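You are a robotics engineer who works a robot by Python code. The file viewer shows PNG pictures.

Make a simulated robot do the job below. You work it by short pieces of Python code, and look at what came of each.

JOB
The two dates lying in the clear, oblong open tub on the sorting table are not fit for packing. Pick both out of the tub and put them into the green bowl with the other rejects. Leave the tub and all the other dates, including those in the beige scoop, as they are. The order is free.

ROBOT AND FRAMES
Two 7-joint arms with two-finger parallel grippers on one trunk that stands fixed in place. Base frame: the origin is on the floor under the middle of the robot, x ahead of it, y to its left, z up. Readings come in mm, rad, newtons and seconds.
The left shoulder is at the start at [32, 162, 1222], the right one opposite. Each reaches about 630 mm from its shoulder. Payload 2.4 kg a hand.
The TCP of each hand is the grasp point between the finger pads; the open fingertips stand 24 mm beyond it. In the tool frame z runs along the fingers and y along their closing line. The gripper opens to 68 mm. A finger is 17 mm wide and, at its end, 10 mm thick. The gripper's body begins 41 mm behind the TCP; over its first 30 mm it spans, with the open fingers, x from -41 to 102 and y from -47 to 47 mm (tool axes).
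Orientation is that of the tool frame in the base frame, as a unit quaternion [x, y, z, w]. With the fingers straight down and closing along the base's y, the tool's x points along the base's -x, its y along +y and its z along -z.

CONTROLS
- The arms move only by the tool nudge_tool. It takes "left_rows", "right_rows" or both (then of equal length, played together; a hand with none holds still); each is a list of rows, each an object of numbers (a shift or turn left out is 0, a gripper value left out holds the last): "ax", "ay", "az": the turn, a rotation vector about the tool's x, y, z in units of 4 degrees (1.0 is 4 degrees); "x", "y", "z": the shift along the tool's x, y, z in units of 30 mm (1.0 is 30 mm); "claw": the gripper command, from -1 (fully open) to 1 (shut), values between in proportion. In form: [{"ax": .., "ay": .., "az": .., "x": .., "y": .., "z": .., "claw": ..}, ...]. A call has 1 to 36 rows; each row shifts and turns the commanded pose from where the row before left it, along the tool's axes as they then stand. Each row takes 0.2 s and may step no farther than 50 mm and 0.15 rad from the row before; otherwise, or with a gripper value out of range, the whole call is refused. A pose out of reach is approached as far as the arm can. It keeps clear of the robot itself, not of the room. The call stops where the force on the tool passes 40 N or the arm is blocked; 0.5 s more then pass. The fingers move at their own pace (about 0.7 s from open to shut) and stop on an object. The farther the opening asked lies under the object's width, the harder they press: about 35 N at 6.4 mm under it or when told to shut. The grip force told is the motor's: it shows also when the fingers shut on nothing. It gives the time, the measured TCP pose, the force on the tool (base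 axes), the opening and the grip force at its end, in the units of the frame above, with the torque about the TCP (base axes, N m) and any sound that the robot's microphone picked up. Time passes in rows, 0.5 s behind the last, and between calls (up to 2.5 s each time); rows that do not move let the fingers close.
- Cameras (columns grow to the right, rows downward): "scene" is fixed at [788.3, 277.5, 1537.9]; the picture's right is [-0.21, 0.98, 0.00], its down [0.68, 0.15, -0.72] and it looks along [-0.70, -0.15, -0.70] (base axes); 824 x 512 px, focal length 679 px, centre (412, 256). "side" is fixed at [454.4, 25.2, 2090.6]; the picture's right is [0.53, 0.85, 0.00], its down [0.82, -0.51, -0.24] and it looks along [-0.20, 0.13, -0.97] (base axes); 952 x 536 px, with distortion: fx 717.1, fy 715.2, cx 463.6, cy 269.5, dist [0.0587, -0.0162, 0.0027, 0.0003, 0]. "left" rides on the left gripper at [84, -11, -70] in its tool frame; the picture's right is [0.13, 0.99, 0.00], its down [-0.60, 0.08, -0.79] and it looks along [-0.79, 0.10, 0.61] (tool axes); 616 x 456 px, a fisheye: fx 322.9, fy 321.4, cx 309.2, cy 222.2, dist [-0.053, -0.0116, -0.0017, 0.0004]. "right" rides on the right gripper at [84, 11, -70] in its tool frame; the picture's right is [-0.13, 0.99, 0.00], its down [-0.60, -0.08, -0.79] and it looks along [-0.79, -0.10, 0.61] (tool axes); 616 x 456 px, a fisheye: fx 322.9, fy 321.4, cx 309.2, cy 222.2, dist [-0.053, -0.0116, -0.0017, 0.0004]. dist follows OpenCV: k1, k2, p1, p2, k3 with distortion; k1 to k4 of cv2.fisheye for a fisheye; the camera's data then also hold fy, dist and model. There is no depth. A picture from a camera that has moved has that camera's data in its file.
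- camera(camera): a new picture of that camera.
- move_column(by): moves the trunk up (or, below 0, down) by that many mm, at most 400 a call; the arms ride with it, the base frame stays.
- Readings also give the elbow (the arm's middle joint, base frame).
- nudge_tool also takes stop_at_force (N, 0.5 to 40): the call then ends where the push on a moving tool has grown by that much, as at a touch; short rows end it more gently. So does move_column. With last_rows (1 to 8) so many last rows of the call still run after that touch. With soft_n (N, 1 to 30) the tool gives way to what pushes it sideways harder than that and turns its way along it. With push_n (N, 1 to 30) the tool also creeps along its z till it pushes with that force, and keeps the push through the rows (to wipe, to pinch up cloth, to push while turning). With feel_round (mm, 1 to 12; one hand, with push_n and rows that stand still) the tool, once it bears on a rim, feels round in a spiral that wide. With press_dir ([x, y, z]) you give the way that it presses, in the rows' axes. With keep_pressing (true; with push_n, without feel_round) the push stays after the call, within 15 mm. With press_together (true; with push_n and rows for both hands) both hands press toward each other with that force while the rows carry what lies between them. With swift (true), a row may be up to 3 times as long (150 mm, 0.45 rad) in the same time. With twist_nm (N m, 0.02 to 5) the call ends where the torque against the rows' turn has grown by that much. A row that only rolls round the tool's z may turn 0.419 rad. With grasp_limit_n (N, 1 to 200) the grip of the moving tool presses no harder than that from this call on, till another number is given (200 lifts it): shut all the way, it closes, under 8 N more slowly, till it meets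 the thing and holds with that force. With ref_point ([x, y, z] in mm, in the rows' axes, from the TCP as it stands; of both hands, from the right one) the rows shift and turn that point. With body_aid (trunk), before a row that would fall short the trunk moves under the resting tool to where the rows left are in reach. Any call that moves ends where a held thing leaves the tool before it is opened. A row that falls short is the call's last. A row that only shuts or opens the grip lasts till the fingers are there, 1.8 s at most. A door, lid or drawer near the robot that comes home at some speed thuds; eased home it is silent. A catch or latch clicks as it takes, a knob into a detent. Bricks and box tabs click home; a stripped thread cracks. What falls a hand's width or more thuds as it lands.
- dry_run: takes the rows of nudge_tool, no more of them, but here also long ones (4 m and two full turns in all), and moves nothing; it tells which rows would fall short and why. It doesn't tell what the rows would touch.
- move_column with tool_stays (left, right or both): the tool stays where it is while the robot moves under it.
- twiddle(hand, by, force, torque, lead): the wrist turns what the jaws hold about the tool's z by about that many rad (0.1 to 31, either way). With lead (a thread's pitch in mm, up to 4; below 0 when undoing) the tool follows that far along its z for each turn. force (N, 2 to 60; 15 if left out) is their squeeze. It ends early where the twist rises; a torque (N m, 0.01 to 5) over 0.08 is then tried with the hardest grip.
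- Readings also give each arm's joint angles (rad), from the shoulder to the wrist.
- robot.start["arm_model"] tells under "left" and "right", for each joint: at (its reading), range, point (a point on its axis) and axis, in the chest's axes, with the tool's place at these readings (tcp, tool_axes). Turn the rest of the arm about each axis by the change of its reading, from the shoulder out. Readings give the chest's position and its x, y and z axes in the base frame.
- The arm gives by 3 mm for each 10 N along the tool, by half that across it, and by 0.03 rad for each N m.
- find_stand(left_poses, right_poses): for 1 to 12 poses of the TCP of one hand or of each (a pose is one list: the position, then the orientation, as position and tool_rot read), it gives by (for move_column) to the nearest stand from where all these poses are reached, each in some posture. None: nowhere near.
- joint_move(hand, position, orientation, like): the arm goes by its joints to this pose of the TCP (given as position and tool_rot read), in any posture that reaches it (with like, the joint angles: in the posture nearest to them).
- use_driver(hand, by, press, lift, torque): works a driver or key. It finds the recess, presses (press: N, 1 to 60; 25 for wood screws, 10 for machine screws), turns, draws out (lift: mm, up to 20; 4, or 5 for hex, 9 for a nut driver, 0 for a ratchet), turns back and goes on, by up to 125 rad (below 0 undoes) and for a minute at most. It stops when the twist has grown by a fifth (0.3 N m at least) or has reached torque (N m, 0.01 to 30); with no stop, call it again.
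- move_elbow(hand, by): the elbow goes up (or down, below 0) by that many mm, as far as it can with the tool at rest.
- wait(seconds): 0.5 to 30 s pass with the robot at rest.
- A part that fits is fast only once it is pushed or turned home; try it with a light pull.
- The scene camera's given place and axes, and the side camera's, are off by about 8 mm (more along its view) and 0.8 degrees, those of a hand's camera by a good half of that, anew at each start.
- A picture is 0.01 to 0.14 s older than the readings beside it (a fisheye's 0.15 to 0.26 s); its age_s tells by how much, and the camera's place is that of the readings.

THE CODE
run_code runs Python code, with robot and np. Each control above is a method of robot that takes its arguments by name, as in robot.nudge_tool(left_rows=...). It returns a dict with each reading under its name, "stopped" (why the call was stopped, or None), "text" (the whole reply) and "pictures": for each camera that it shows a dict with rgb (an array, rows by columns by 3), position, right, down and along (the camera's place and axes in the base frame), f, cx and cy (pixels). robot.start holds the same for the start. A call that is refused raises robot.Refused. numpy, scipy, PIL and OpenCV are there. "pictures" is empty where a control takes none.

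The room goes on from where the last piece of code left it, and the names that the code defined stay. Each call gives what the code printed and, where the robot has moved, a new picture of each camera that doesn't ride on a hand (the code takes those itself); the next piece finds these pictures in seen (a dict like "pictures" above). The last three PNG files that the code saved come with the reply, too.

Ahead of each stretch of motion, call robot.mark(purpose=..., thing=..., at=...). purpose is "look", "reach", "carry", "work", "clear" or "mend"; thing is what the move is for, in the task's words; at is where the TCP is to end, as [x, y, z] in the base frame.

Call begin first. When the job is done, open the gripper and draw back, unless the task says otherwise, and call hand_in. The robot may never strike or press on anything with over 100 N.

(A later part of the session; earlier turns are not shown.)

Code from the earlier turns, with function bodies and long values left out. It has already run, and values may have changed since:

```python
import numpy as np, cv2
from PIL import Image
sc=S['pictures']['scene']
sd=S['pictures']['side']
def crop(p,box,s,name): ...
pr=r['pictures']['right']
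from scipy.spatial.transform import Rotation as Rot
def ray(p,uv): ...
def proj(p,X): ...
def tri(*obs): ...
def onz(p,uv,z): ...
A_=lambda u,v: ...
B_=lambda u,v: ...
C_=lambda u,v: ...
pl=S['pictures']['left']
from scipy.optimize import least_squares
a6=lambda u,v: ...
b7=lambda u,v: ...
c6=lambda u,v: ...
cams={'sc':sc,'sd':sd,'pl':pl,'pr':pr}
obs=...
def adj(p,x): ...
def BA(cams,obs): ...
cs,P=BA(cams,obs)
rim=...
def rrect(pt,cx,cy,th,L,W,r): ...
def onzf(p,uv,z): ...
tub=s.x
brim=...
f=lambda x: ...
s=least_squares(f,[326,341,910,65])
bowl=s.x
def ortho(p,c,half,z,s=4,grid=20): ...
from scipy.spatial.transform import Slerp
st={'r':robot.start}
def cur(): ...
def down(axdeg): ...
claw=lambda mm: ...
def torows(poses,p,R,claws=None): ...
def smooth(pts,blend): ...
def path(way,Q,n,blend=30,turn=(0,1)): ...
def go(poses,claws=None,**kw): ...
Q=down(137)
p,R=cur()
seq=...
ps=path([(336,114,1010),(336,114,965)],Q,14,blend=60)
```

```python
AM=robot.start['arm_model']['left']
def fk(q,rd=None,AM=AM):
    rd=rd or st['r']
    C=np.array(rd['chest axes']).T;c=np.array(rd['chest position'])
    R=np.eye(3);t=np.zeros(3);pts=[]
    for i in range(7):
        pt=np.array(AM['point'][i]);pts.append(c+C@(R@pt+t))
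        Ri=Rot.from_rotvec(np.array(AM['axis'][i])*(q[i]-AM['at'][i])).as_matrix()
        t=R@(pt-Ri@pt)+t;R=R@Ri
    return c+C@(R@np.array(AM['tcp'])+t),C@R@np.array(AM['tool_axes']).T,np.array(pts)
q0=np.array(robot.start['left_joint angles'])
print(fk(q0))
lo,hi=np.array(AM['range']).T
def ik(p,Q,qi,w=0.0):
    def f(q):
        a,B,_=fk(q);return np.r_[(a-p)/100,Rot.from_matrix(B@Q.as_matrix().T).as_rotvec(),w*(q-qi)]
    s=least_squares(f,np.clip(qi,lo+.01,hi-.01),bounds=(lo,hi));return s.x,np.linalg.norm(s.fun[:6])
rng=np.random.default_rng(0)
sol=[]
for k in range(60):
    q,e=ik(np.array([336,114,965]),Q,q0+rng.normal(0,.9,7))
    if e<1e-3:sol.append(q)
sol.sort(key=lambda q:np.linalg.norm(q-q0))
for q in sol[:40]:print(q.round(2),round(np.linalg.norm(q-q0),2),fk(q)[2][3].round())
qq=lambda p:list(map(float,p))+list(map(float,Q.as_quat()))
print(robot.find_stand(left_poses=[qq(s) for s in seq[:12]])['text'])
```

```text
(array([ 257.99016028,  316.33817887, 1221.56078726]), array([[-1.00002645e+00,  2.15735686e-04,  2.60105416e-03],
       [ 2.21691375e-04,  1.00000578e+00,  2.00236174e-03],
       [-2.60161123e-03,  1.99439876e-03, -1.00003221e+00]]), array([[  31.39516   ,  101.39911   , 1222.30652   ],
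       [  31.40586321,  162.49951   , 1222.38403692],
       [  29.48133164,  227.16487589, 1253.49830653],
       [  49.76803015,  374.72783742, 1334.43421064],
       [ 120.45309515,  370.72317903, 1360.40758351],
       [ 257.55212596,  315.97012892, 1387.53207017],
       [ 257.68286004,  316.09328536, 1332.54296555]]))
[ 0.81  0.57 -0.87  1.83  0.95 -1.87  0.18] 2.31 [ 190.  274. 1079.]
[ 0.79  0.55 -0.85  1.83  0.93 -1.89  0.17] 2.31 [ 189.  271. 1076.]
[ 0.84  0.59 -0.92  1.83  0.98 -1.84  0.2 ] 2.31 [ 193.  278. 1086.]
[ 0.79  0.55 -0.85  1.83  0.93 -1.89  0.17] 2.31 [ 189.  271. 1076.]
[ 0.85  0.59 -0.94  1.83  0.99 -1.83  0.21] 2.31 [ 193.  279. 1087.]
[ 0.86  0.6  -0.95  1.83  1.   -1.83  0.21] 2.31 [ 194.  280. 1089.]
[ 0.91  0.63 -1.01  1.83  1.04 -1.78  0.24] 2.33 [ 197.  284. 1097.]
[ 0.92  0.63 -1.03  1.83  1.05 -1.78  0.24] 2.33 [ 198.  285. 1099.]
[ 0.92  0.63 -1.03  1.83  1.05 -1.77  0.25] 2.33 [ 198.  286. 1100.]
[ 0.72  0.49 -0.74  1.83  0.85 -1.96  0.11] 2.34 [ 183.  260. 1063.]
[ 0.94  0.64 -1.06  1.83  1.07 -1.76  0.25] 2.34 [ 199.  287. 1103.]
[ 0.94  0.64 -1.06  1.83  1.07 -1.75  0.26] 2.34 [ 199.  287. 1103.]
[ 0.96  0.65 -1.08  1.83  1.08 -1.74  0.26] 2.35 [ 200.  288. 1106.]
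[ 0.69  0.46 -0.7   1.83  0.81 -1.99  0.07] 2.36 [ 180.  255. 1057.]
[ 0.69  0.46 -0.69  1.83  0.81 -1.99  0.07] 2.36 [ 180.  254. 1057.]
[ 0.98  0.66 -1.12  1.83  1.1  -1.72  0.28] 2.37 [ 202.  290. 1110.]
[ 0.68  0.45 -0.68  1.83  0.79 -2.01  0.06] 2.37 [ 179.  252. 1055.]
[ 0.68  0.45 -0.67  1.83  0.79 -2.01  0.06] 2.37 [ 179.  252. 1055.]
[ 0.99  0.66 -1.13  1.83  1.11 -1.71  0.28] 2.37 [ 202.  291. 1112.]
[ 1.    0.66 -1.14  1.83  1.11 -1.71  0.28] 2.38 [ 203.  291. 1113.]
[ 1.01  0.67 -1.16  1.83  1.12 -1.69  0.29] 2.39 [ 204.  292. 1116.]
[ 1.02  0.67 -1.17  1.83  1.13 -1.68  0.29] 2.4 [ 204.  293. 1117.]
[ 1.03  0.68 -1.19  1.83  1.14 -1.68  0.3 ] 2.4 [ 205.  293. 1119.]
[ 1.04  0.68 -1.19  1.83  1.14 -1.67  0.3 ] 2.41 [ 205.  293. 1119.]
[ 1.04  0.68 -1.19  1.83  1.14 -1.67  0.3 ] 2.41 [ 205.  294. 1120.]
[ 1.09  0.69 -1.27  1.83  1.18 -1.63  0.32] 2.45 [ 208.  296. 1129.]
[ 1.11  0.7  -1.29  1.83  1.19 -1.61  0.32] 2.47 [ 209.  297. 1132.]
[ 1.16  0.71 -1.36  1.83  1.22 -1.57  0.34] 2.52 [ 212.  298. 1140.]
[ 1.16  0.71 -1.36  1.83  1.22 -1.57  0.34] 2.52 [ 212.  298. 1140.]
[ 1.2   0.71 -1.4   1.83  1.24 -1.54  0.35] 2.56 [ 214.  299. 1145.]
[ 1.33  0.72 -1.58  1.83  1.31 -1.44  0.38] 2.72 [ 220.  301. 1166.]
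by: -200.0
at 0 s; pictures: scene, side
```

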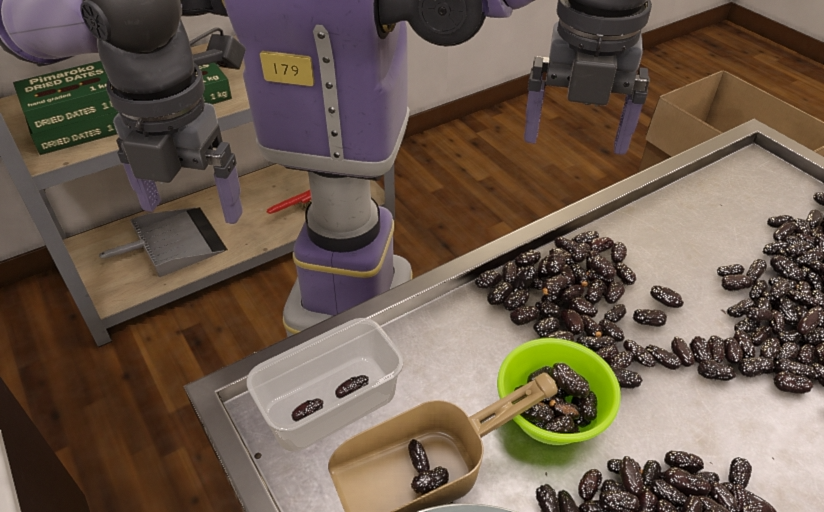

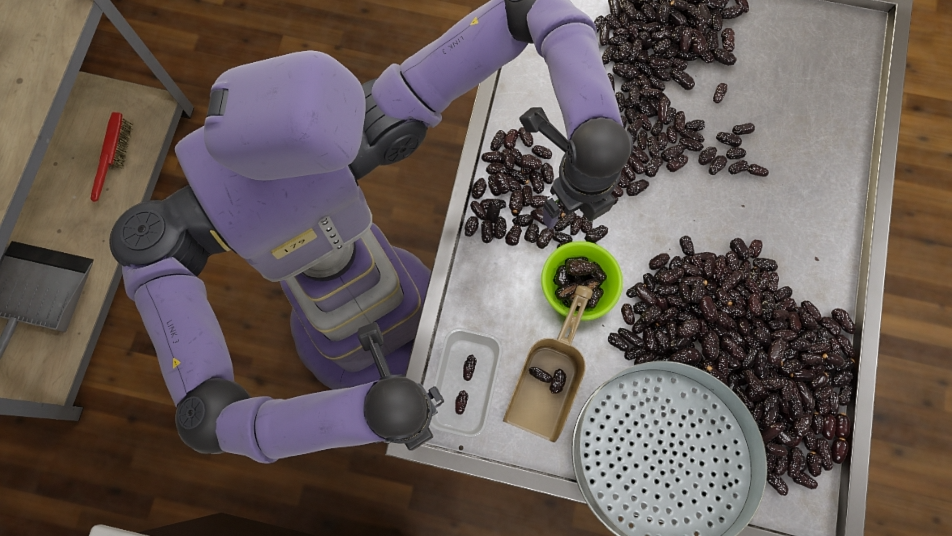

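```python
q=np.array([1.0,0.66,-1.14,1.83,1.11,-1.71,0.28])
for s_ in seq:
    q,e=ik(np.array(s_),Q,q,0.001)
    print(s_,q.round(2),round(e,4),fk(q)[2][3].round(),robot.find_stand(left_poses=[qq(s_)])['text'])
qt=np.array([1.0,0.66,-1.14,1.83,1.11,-1.71,0.28])
for t in np.linspace(0,1,11):
    a,B,pts=fk(q0+(qt-q0)*t);print(round(t,1),a.round(),B[:,2].round(2),pts[5].round())
```

```text
(336, 114, 965) [ 1.    0.66 -1.14  1.83  1.11 -1.71  0.28] 0.0 [ 203.  291. 1113.] by: 0.0
(336, 114, 878) [ 0.86  0.6  -1.24  1.61  0.95 -1.46  0.19] 0.0 [ 190.  277. 1083.] by: 0.0
(336, 114, 975) [ 1.02  0.67 -1.13  1.85  1.14 -1.73  0.29] 0.0 [ 205.  292. 1118.] by: 0.0
(333, 380, 985) [ 0.95  1.27 -1.    1.45  1.4  -1.47 -0.61] 0.0 [ 112.  385. 1177.] by: -100.0
(333, 380, 915) [ 0.83  1.17 -1.06  1.3   1.35 -1.28 -0.66] 0.0 [ 122.  374. 1150.] by: -100.0
(333, 380, 985) [ 0.95  1.27 -1.    1.45  1.39 -1.48 -0.61] 0.0 [ 112.  385. 1176.] by: -100.0
(365, 85, 965) [ 1.07  0.5  -1.17  1.63  1.1  -1.7   0.24] 0.0 [ 225.  257. 1115.] by: 0.0
(378, 72, 930) [ 1.04  0.41 -1.21  1.45  1.04 -1.59  0.18] 0.0 [ 228.  236. 1104.] by: -200.0
(378, 72, 878) [ 0.96  0.36 -1.26  1.28  0.97 -1.44  0.11] 0.0 [ 221.  223. 1086.] by: -200.0
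(378, 72, 930) [ 1.04  0.41 -1.21  1.45  1.04 -1.59  0.18] 0.0 [ 228.  236. 1104.] by: -200.0
(355, 95, 970) [ 1.06  0.56 -1.16  1.71  1.12 -1.71  0.27] 0.0 [ 219.  270. 1117.] by: 0.0
(291, 328, 975) [ 0.94  1.41 -1.15  1.85  1.4  -1.36 -0.32] 0.0 [  85.  395. 1192.] by: 0.0
(291, 328, 915) [ 0.83  1.32 -1.22  1.73  1.31 -1.19 -0.33] 0.0 [  96.  388. 1170.] by: 0.0
(280, 330, 1030) [ 1.02  1.51 -1.05  1.96  1.51 -1.51 -0.31] 0.0 [  69.  400. 1212.] by: 0.0
0.0 [ 258.  316. 1222.] [ 0.  0. -1.] [ 258.  316. 1388.]
0.1 [ 257.  338. 1188.] [-0.   -0.05 -1.  ] [ 258.  346. 1354.]
0.2 [ 259.  348. 1151.] [-0.02 -0.1  -1.  ] [ 262.  364. 1316.]
0.3 [ 264.  346. 1112.] [-0.04 -0.14 -0.99] [ 270.  369. 1276.]
0.4 [ 272.  333. 1074.] [-0.07 -0.17 -0.98] [ 283.  361. 1237.]
0.5 [ 282.  309. 1040.] [-0.09 -0.18 -0.98] [ 298.  340. 1203.]
0.6 [ 295.  278. 1012.] [-0.12 -0.18 -0.98] [ 314.  308. 1175.]
0.7 [307. 241. 991.] [-0.13 -0.15 -0.98] [ 328.  266. 1154.]
0.8 [319. 200. 976.] [-0.11 -0.11 -0.99] [ 337.  218. 1140.]
0.9 [329. 157. 968.] [-0.07 -0.06 -1.  ] [ 341.  166. 1133.]
1.0 [336. 114. 965.] [-0.    0.01 -1.  ] [ 337.  113. 1131.]
at 0 s; pictures: scene, side
```

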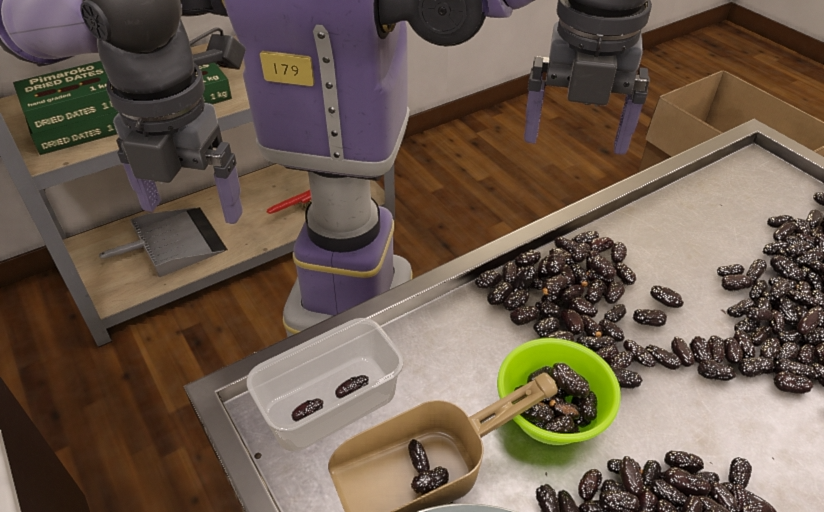

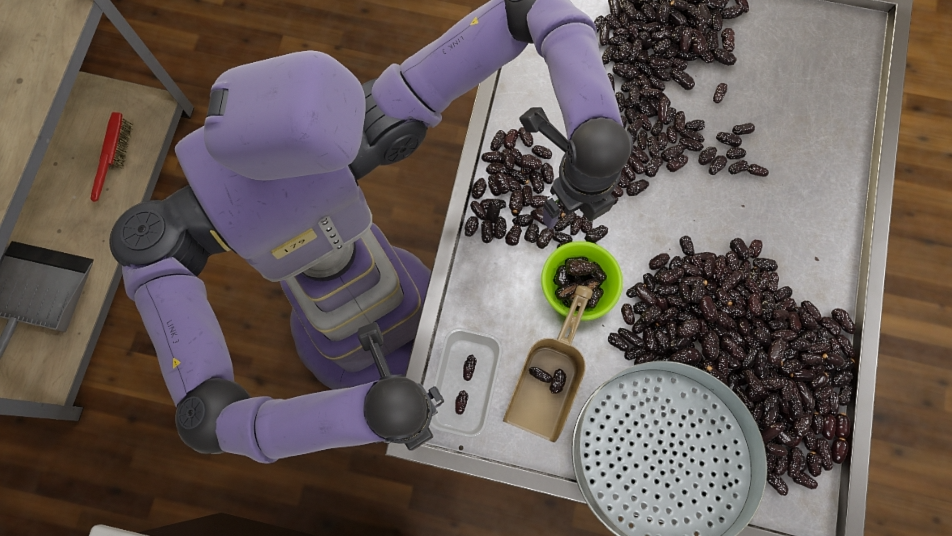

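```python
p,R=cur()
t=robot.dry_run(left_rows=torows([((378,72,878),Q)],p,R))['text'];print(t)
if 'another posture of the arm reaches' in t or 'short' not in t:
    tgt=[336.,114.,990.]
    ql,e=ik(np.array(tgt),Q,np.array([1.05,0.66,-1.14,1.83,1.15,-1.71,0.28]),0.001);print(ql.round(2))
    robot.mark(purpose='reach',thing='first date in the clear tub',at=[336,114,878])
    r=robot.joint_move(hand='left',position=tgt,orientation=list(map(float,Q.as_quat())),like=list(map(float,ql)));st['r']=r;print(r['text'])
    p1=robot.camera(camera='left')['pictures']['left'];crop(p1,(0,0,616,456),2,'a.png')
```

```text
left hand would fall short: row 1 (row 1: joint 1, 2 at its end (1 is at the shoulder); short by 126.0 mm and 0.227 rad; another posture of the arm reaches the last pose; with body_aid the robot looks for a place from which the rows are in reach)
[ 1.06  0.68 -1.13  1.87  1.18 -1.75  0.31]
t: 3.1
left_position: [335.6, 113.5, 991.0]
left_tool_rot: [0.368, 0.93, -0.003, 0.0]
left_wrist_force: [0.5, -0.2, 0.6]
left_torque: [0.01, -0.01, -0.02]
left_opening: 68.1
left_finger_force: 0.0
left_joint angles: [1.047, 0.684, -1.11, 1.909, 1.178, -1.77, 0.33]
left_elbow: [206.6, 294.2, 1124.7]
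right_position: [379.1, -7.3, 1177.0]
right_tool_rot: [0.001, 1.0, -0.001, -0.001]
right_wrist_force: [0.1, 0.1, -1.3]
right_torque: [0.04, 0.03, -0.01]
right_opening: 68.3
right_finger_force: 0.0
right_joint angles: [1.782, 0.209, -1.283, 1.332, -1.489, 1.918, -1.981]
right_elbow: [266.6, -188.6, 1267.8]
trunk travel left (down, up): [-436.0, 414.0]
chest position: [18.8, 1.0, 1221.5]
chest axes: [[0.9985, -0.0001, -0.0544], [0.0, 1.0, -0.0009], [0.0544, 0.0009, 0.9985]]
at 3 s; pictures: scene, side, a.png
```

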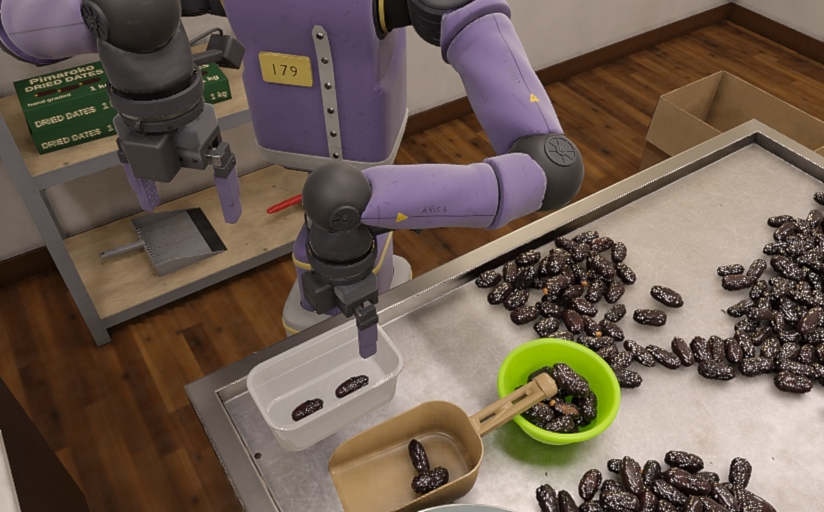

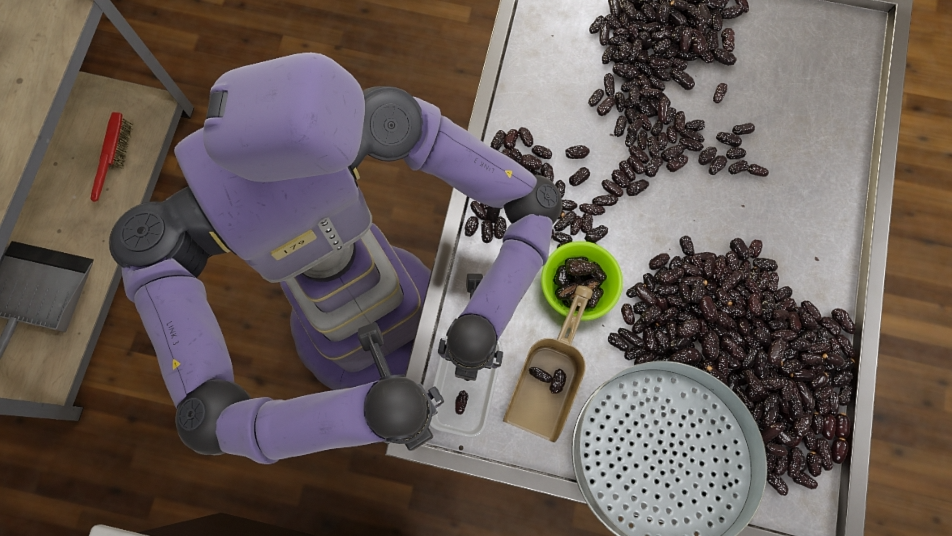

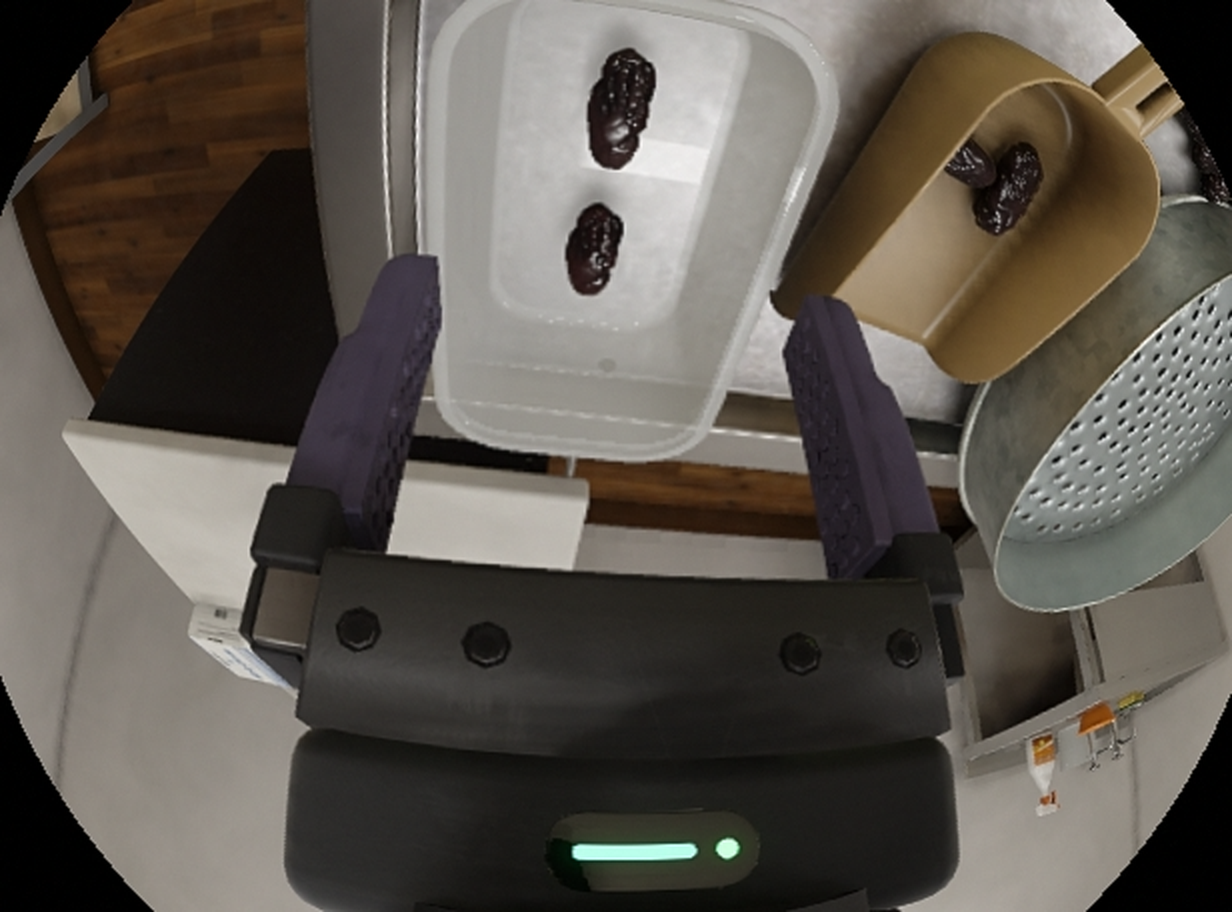

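```python
p,R=cur()
tips=np.array([[8.5,-34,24],[8.5,34,24],[-8.5,-34,24],[-8.5,34,24],[8.5,-44,24],[8.5,44,24]])
print((proj(p1,p+R.apply(tips))+.5)*2)
print('scene',proj(cs['sc'],p+R.apply([[0,39,24],[8.5,44,24],[-8.5,44,24],[-8.5,34,24]])))
print('pred',{n:((proj(p1,P[n])[0]+.5)*2).round() for n in('A','B','dot','s2')})
crop(p1,(170,110,460,200),5,'a.png')
crop(seen['scene'],(290,250,410,370),8,'b.png')
crop(p1,(200,0,430,240),4,'c.png')
sc1=seen['scene'];pose1=(p,R)
```

```text
[[438.34592454 282.93571733]
 [794.24011053 318.05858693]
 [443.51022662 347.66003867]
 [769.27368205 376.82640712]
 [387.82069005 280.88944197]
 [839.71057737 325.15887691]]
scene [[364.29537729 351.3695547 ]
 [373.59573962 350.83624776]
 [359.96606004 358.16445986]
 [354.97906059 351.9037765 ]]
pred {'A': array([595., 255.]), 'B': array([622., 116.]), 'dot': array([608., 366.]), 's2': array([1005.,  193.])}
at 3 s; pictures: a.png, b.png, c.png
```

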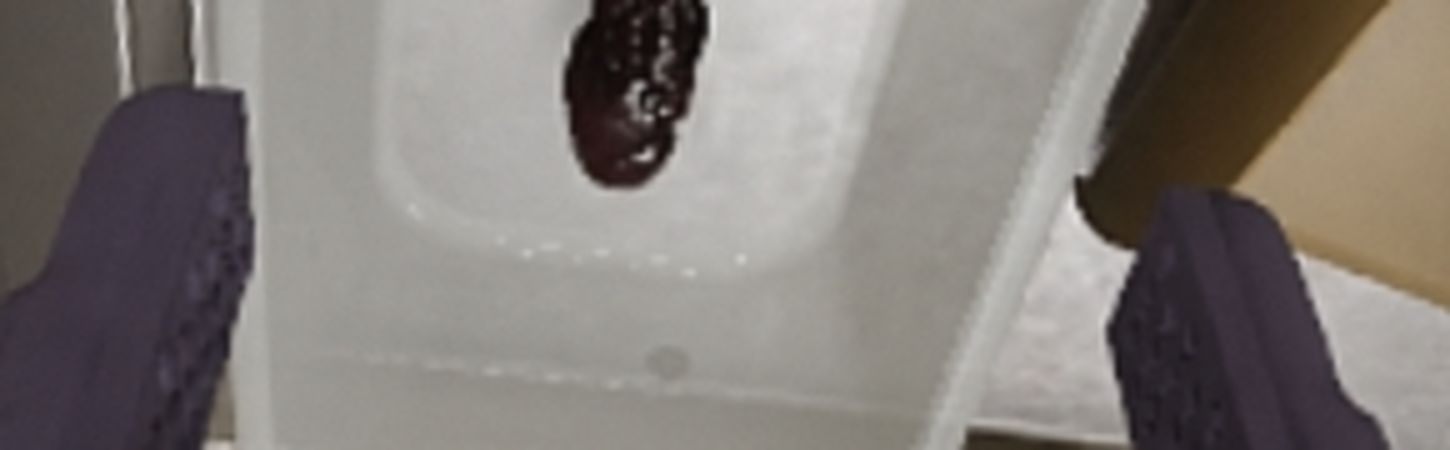

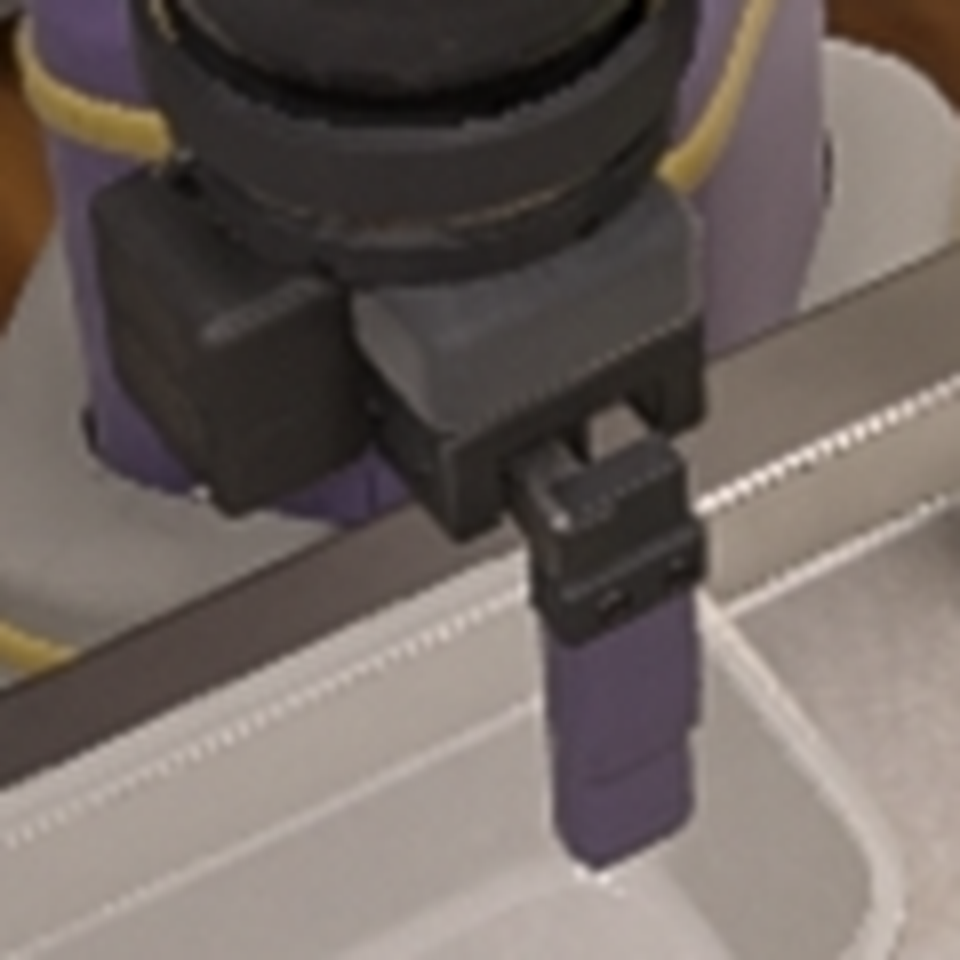

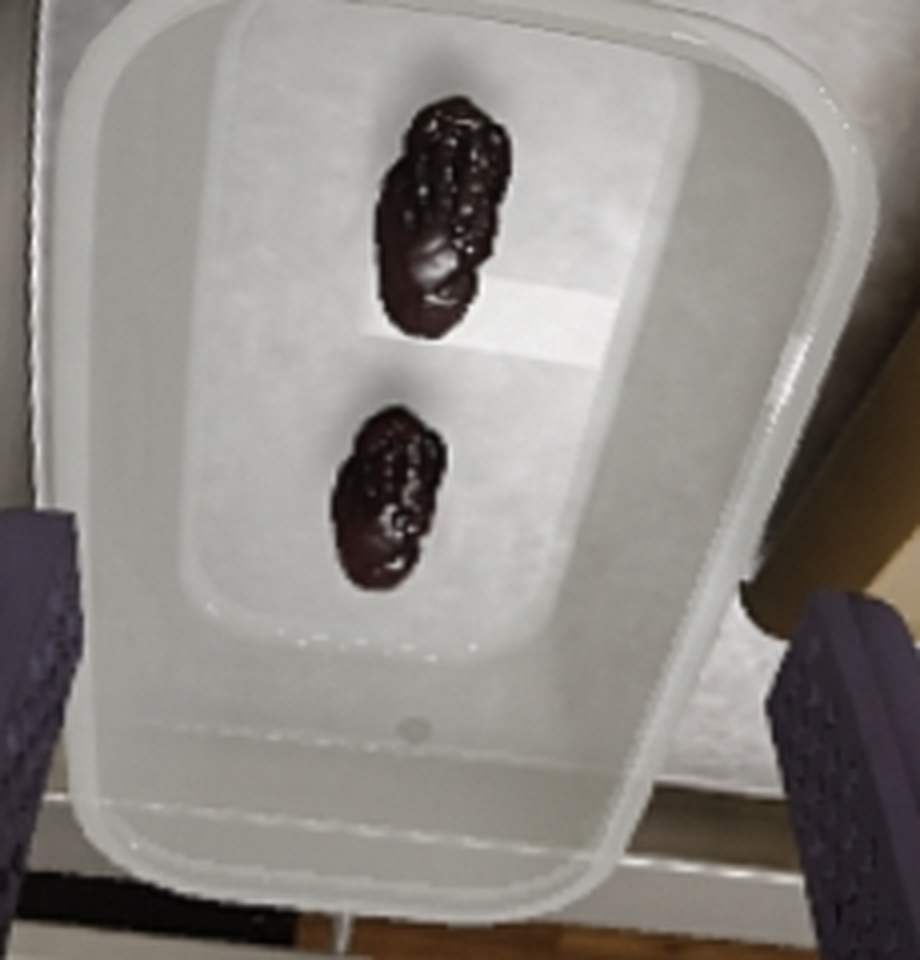

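```python
c4=lambda u,v:(200+u/4-.5,v/4-.5)
a5=lambda u,v:(170+u/5-.5,110+v/5-.5)
b8=lambda u,v:(290+u/8-.5,250+v/8-.5)
def adjc(p,x):
    M=np.stack([p['right'],p['down'],p['along']],1)
    q=dict(p);q['position']=p['position']+M@x[:3];M2=M@Rot.from_rotvec(x[3:]).as_matrix()
    q['right'],q['down'],q['along']=M2.T;return q
cams['p1']=p1
mount={'sc':0,'sd':1,'pl':2,'p1':2,'pr':3}
obs['A']['p1']=c4(389,497);obs['B']['p1']=c4(442,219);obs['dot']['p1']=c4(414,730);obs['s2']['p1']=C_(1008,190)
p,R=pose1
pR,RR=np.array(robot.start['right_position']),Rot.from_quat(robot.start['right_tool_rot'])
known=[('p1',p+R.apply([8,-34,23]),a5(243,93),3),('p1',p+R.apply([8,34,23]),a5(1168,187),3),('p1',p+R.apply([-8,34,23]),a5(1108,325),3),
('pr',pR+RR.apply([8,-34,23]),C_(458,307),3),('pr',pR+RR.apply([8,34,23]),C_(809,279),3),
('sc',p+R.apply([0,44,24]),b8(640,848),1.5)]
def BA2():
    pn=list(obs)
    X0=np.concatenate([np.zeros(24)]+[P[n] if n in P else tri(*[(cams[c],uv) for c,uv in obs[n].items()])[0] for n in pn])
    def res(x):
        r=[]
        for i in range(4):
            d=x[6*i:6*i+6];s=1 if i<2 else .55
            r+=list(d[:3]/(np.array([5,5,8])*s))+list(d[3:]/(0.009*s))
        c_={c:adjc(cams[c],x[6*mount[c]:][:6]) for c in cams}
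        for j,n in enumerate(pn):
            for c,uv in obs[n].items(): r+=list((proj(c_[c],x[24+3*j:][:3])[0]-uv)/(0.7 if c!='p1' else 1.2))
        for c,X,uv,s in known:r+=list((proj(c_[c],X)[0]-uv)/s)
        return np.array(r)
    s=least_squares(res,X0,x_scale='jac');x=s.x;print('cost',s.cost,s.fun[-12:].round(1))
    cov=np.linalg.inv(s.jac.T@s.jac);sg=np.sqrt(np.diag(cov))
    for i in range(4):print(i,x[6*i:][:3].round(1),np.degrees(x[6*i+3:][:3]).round(2))
    PP={n:x[24+3*j:][:3] for j,n in enumerate(pn)}
    for j,n in enumerate(pn):print(n,PP[n].round(1),sg[24+3*j:][:3].round(1))
    return x[:24].reshape(4,6),PP
MX,P=BA2()
cs={c:adjc(cams[c],MX[mount[c]]) for c in cams}
rim['p1']=[c4(*q) for q in[(110,5),(62,100),(52,250),(50,450),(72,810),(110,865),(200,900),(400,922),(520,922),(600,880),(650,790),(720,640),(790,470),(850,320),(878,220),(860,120),(790,45),(700,15)]]
f=lambda x:[rrect(onzf(cs[c],uv,x[6]),*x[:6]) for c in rim for uv in rim[c]]
s=least_squares(f,tub);tub=s.x;print('tub',tub.round(2),np.degrees(tub[2]),np.std(s.fun));print(s.fun.round(1))
f=lambda x:[np.linalg.norm(onzf(cs[c],uv,x[2])[:2]-x[:2])-x[3] for c in brim for uv in brim[c]]
s=least_squares(f,[326,341,910,65]);bowl=s.x;print('bowl',bowl.round(1),np.std(s.fun))
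Image.fromarray(np.hstack([ortho(cs[c],tub[:2],70,P['B'][2],4,10) for c in('sd','p1','sc')])).save('a.png')
```

```text
cost 10.410369444036961 [ 0.3  0.3 -0.4  0.3 -0.5  0.8  0.2  0.4 -0.1 -0.1 -0.1 -0.1]
0 [ 1.4 -1.  -5.3] [0.06 0.47 0.38]
1 [ 0.1 -2.5  1.4] [0.47 0.14 0.3 ]
2 [-1.   4.6  4. ] [ 0.03 -0.09  0.03]
3 [-3.6  1.7 -2.3] [ 0.06 -0.03 -0.39]
A [379.4  69.4 861.9] [1.1 1.  1.9]
B [337.4 111.8 862.8] [1.  0.9 2. ]
dot [441.5  29.5 850.4] [1.2 1.  1.9]
tc [385.5 -79.4 873.6] [1.3 1.4 2.4]
s1 [411.4 208.  860.1] [1.3 1.  2.2]
s2 [436.6 226.  861.6] [1.2 1.  1.7]
he [338.9 333.5 931.2] [1.3 1.  2.2]
seed [326.5 347.3 882.4] [1.4 1.1 2.5]
tub [358.24  90.27   2.35 170.39  97.63  27.2  917.23] 134.6444938348513 1.6401683597068102
[-1.2  0.2  0.5  0.7  0.3  1.2 -0.  -0.3 -2.4 -0.4  1.7  3.3  3.9  3.6
  2.1  1.  -0.6 -0.4 -0.5  0.3  0.3 -0.4 -0.4 -1.2 -1.5 -2.6 -1.8 -2.
 -2.6 -1.7 -2.9 -2.  -2.5 -2.7  1.2 -0.8 -2.2 -3.6 -1.4 -0.4  3.2  3.5
 -0.1 -1.5  0.5  0.4  0.5  0.7  1.7  1.1  2.   0.9  0.9  1.1  1.   2.2
  1.3  1.3  0.6 -1.  -0.9 -0.  -0.1 -0.1 -0.5  0.   0.3 -0.4]
bowl [316.7 350.9 902.5  69.1] 1.1693588229140273
at 3 s; pictures: a.png
```

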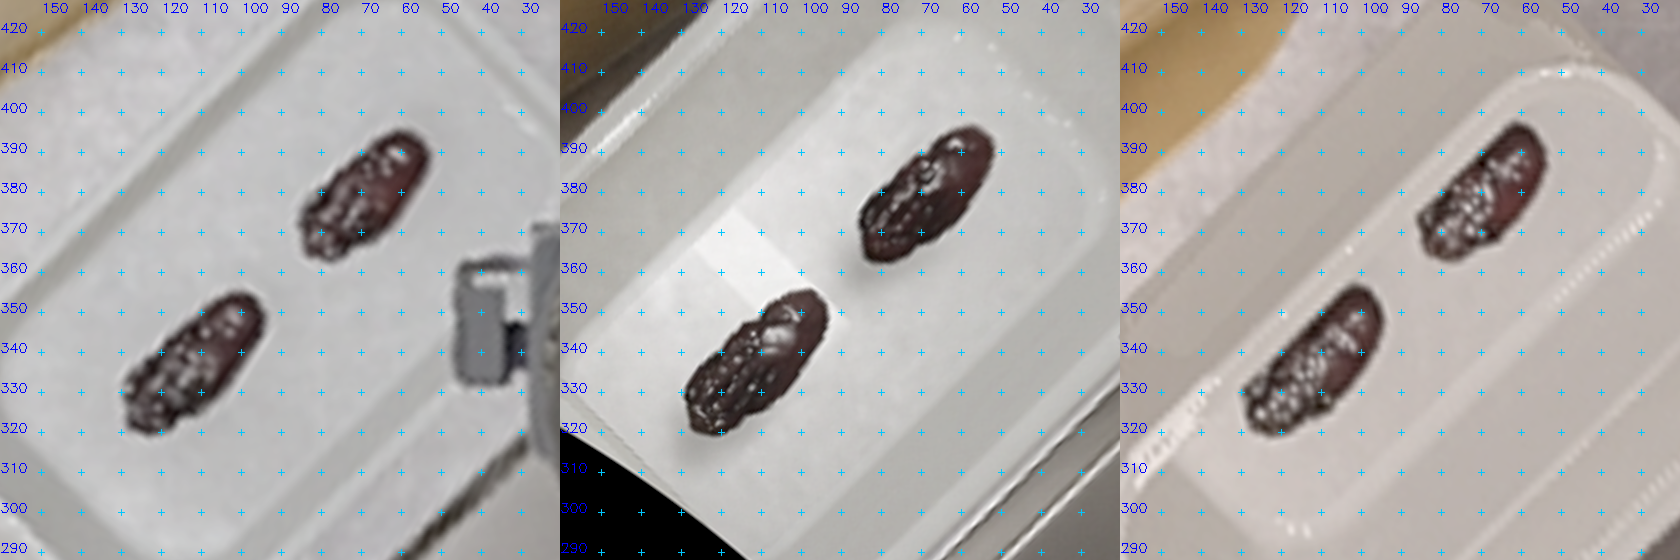

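```python
Q=down(135.5)
p,R=cur()
gB=np.array([337.4,111.8,880.5]);gA=np.array([379.4,69.4,880.5])
seq=[gB,gB+[0,0,100],(335,378,990),(335,378,915),(335,378,990),(370,80,975),gA+[0,0,50],gA,gA+[0,0,50],(365,85,980),(292,326,980),(292,326,915),(280,330,1030)]
t=robot.dry_run(left_rows=torows([(q,Q) for q in seq],p,R))['text'];print(t)
if 'fall short:' not in t:
    zs=[987,980,971,961,950,938,925,912,900,890,883.5,880.5]
    sl=Slerp([0,1],Rot.concatenate([R,Q]))
    ps=[]
    for i,z in enumerate(zs):
        k=min(1,(i+1)/4);xy=p[:2]+(gB[:2]-p[:2])*k;ps.append((np.r_[xy,z],sl(k)))
    robot.mark(purpose='reach',thing='first date in the clear tub',at=list(map(float,gB)))
    go(ps,[claw(37)]*len(ps))
    p2=robot.camera(camera='left')['pictures']['left'];crop(p2,(0,0,616,456),2,'a.png')
```

```text
every row is in reach
t: 5.8
left_position: [338.2, 113.0, 879.4]
left_tool_rot: [0.377, 0.926, 0.0, -0.002]
left_wrist_force: [0.8, 0.1, 0.3]
left_torque: [0.02, -0.01, -0.01]
left_opening: 37.0
left_finger_force: 0.0
left_joint angles: [0.857, 0.609, -1.236, 1.648, 0.951, -1.478, 0.185]
left_elbow: [188.7, 276.6, 1084.5]
right_position: [379.1, -7.4, 1177.0]
right_tool_rot: [0.001, 1.0, -0.001, -0.001]
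right_wrist_force: [-0.5, -0.4, 0.3]
right_torque: [0.0, 0.04, 0.02]
right_opening: 68.3
right_finger_force: 0.0
right_joint angles: [1.782, 0.208, -1.283, 1.332, -1.489, 1.918, -1.981]
right_elbow: [266.6, -188.6, 1267.8]
left joints allow a turn about the tool's z of: [3.316, -3.665]
trunk travel left (down, up): [-436.0, 414.0]
chest position: [18.7, 0.9, 1221.5]
chest axes: [[0.9985, 0.0, -0.0544], [0.0, 1.0, -0.0008], [0.0544, 0.0008, 0.9985]]
at 6 s; pictures: scene, side, a.png
```

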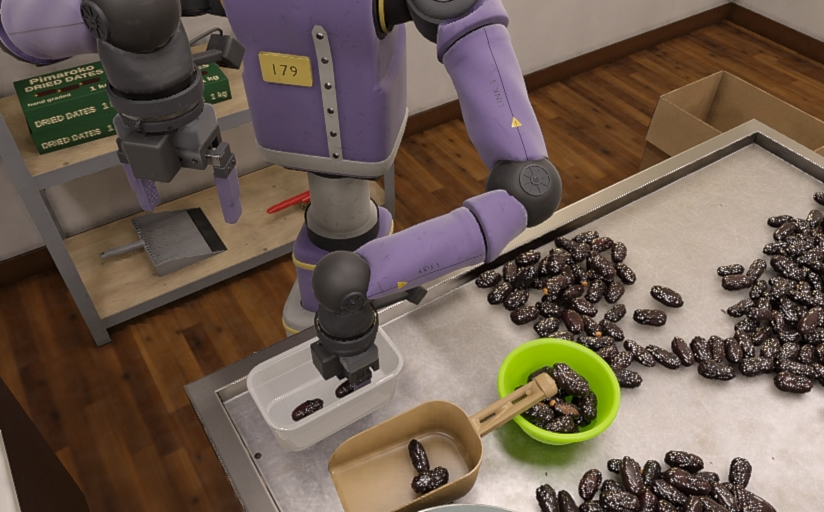

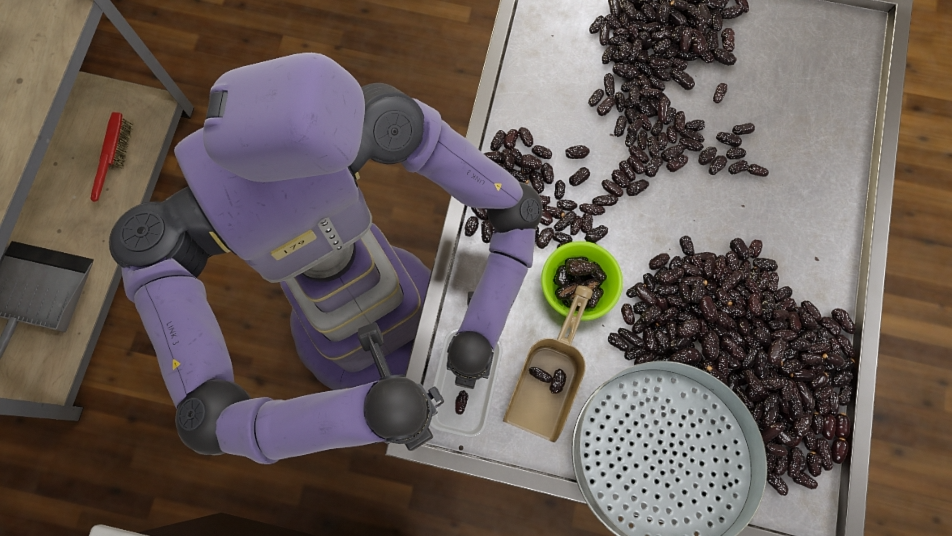

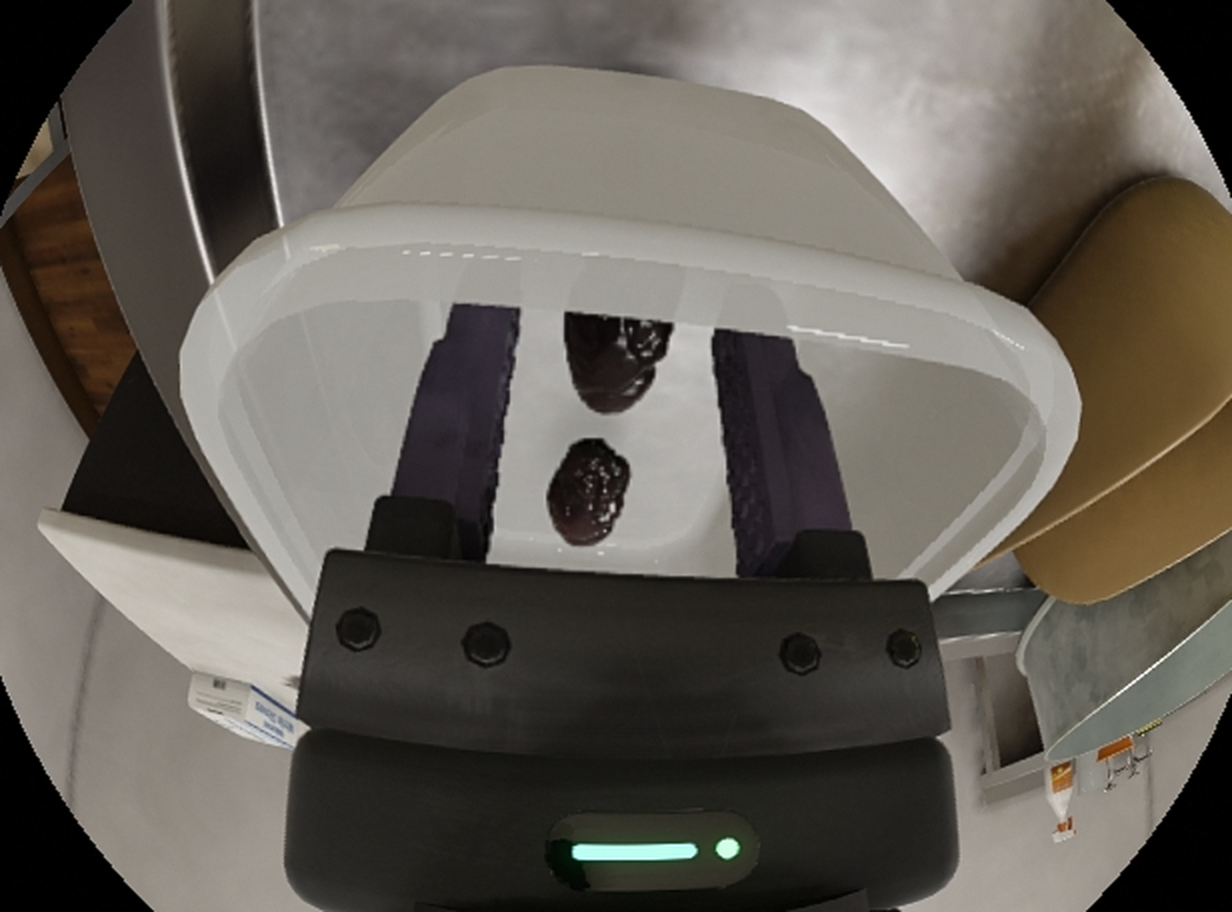

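```python
r=robot.nudge_tool(left_rows=[{'claw':1}],grasp_limit_n=12);st['r']=r
print({k:r[k] for k in('left_position','left_opening','left_finger_force','left_wrist_force','stopped')})
if 13<r['left_opening']<25:
    robot.mark(purpose='carry',thing='first date, to the green bowl',at=[336,378,915])
    p,R=cur()
    ps=path([(p[0],p[1],1000),(330,340,1003),(336,378,985)],Q,16,blend=[55,25])
    go(ps)
    p3=robot.camera(camera='left')['pictures']['left'];crop(p3,(0,0,616,456),2,'a.png')
```

```text
{'left_position': [337.8, 112.6, 879.9], 'left_opening': 15.3, 'left_finger_force': 9.6, 'left_wrist_force': [-0.1, 0.7, -0.5], 'stopped': None}
t: 11.9
left_position: [335.8, 378.5, 983.4]
left_tool_rot: [0.379, 0.926, -0.003, 0.0]
left_wrist_force: [0.0, 0.7, -0.6]
left_torque: [-0.02, 0.0, 0.0]
left_opening: 15.3
left_finger_force: 9.6
left_joint angles: [0.883, 1.272, -0.915, 1.489, 1.379, -1.496, -0.621]
left_elbow: [110.5, 384.9, 1173.5]
right_position: [379.0, -7.2, 1177.1]
right_tool_rot: [0.001, 1.0, -0.001, -0.001]
right_wrist_force: [0.3, -0.6, 0.4]
right_torque: [-0.01, -0.01, -0.01]
right_opening: 68.3
right_finger_force: 0.0
right_joint angles: [1.782, 0.215, -1.283, 1.333, -1.489, 1.918, -1.984]
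right_elbow: [267.0, -190.5, 1270.8]
left joints allow a turn about the tool's z of: [2.269, -3.665]
trunk travel left (down, up): [-436.0, 414.0]
chest position: [17.8, 2.4, 1222.6]
chest axes: [[0.9985, -0.0001, -0.054], [0.0, 1.0, -0.0022], [0.054, 0.0022, 0.9985]]
at 12 s; pictures: scene, side, a.png
```

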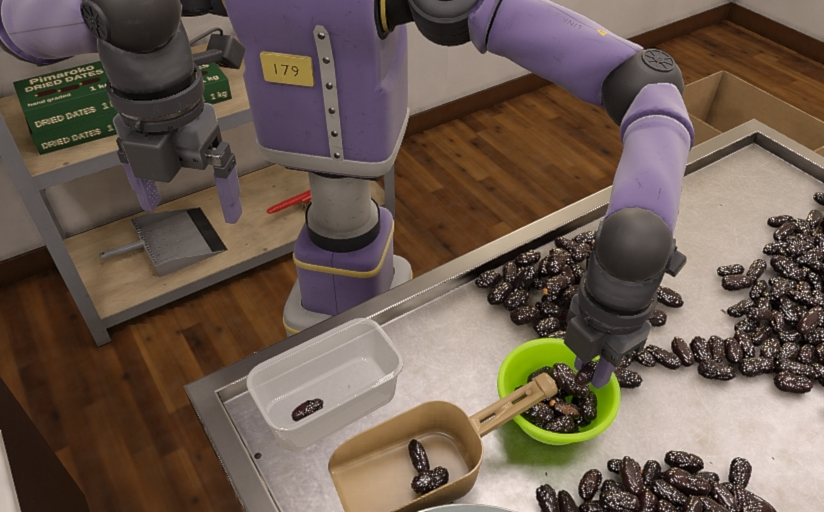

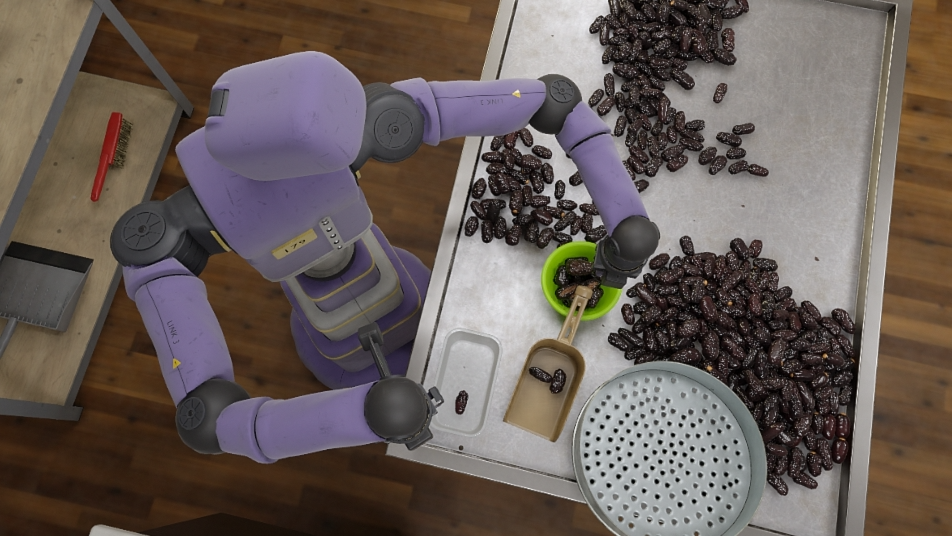

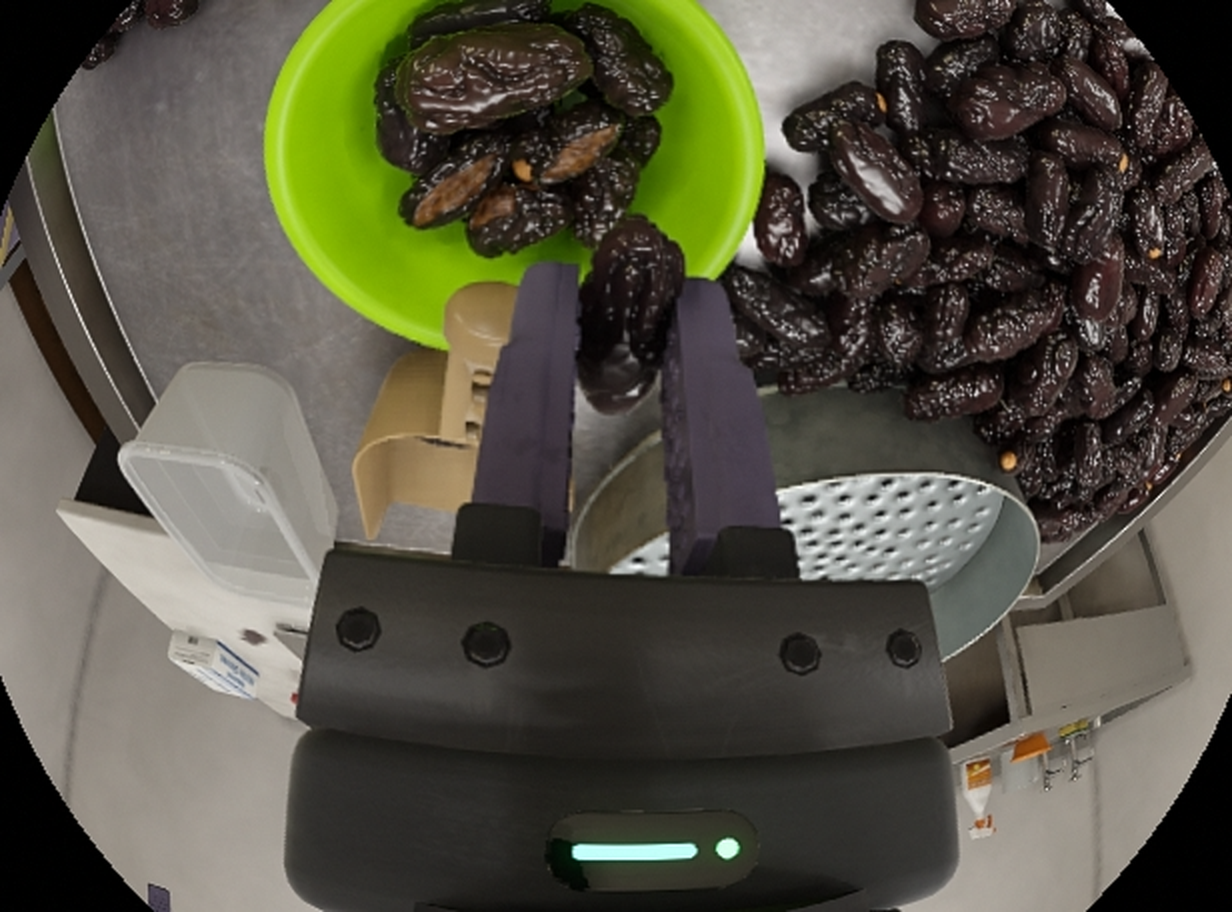

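```python
cs['p3']=adjc(p3,MX[2])
c7=lambda u,v:(485+u/7-.5,325+v/7-.5); l8=lambda u,v:(265+u/8-.5,v/8-.5)
print('seed',tri((cs['p3'],C_(522,169)),(cs['sc'],c7(472,545)),(cs['pl'],l8(492,325))))
print('split1',tri((cs['p3'],C_(582,153)),(cs['sc'],c7(580,595)),(cs['pl'],l8(585,372))))
print('split2',tri((cs['p3'],C_(455,192)),(cs['pl'],l8(365,265)),(cs['sd'],B_(672,285))))
print('big',tri((cs['p3'],C_(493,77)),(cs['sc'],c7(598,385)),(cs['pl'],l8(625,185))))
print('side date',tri((cs['p3'],C_(620,58)),(cs['sc'],c7(735,570)),(cs['pl'],l8(760,300))))
print('front date',tri((cs['p3'],C_(603,200)),(cs['sc'],c7(520,700))))
print('date spot2',tri((cs['p3'],C_(405,115)),(cs['pl'],l8(435,115)),(cs['sd'],B_(648,222))))
print('cap',tri((cs['p3'],C_(486,315)),(cs['sc'],c7(430,420)),(cs['pl'],l8(400,490)),(cs['sd'],B_(735,290))))
Image.fromarray(np.hstack([ortho(cs[c],bowl[:2],80,880,3.5) for c in('sd','p3','pl')])).save('a.png')
```

```text
seed (array([326.1, 347.3, 882.3]), [0.5, 0.4, 0.1])
split1 (array([332.6, 364.5, 882.6]), [1.0, 0.5, 1.0])
split2 (array([318.5, 325.2, 880.5]), [0.6, 0.4, 0.5])
big (array([295.5, 364.3, 889.2]), [1.2, 0.9, 1.4])
side date (array([316.5, 390.9, 874.4]), [0.7, 0.4, 0.5])
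front date (array([351.6, 357.4, 878.7]), [0.9, 0.9])
date spot2 (array([289.2, 332.7, 878.5]), [0.4, 0.5, 0.3])
cap (array([338.5, 333.5, 930.7]), [1.4, 0.8, 0.7, 0.8])
at 12 s; pictures: a.png
```

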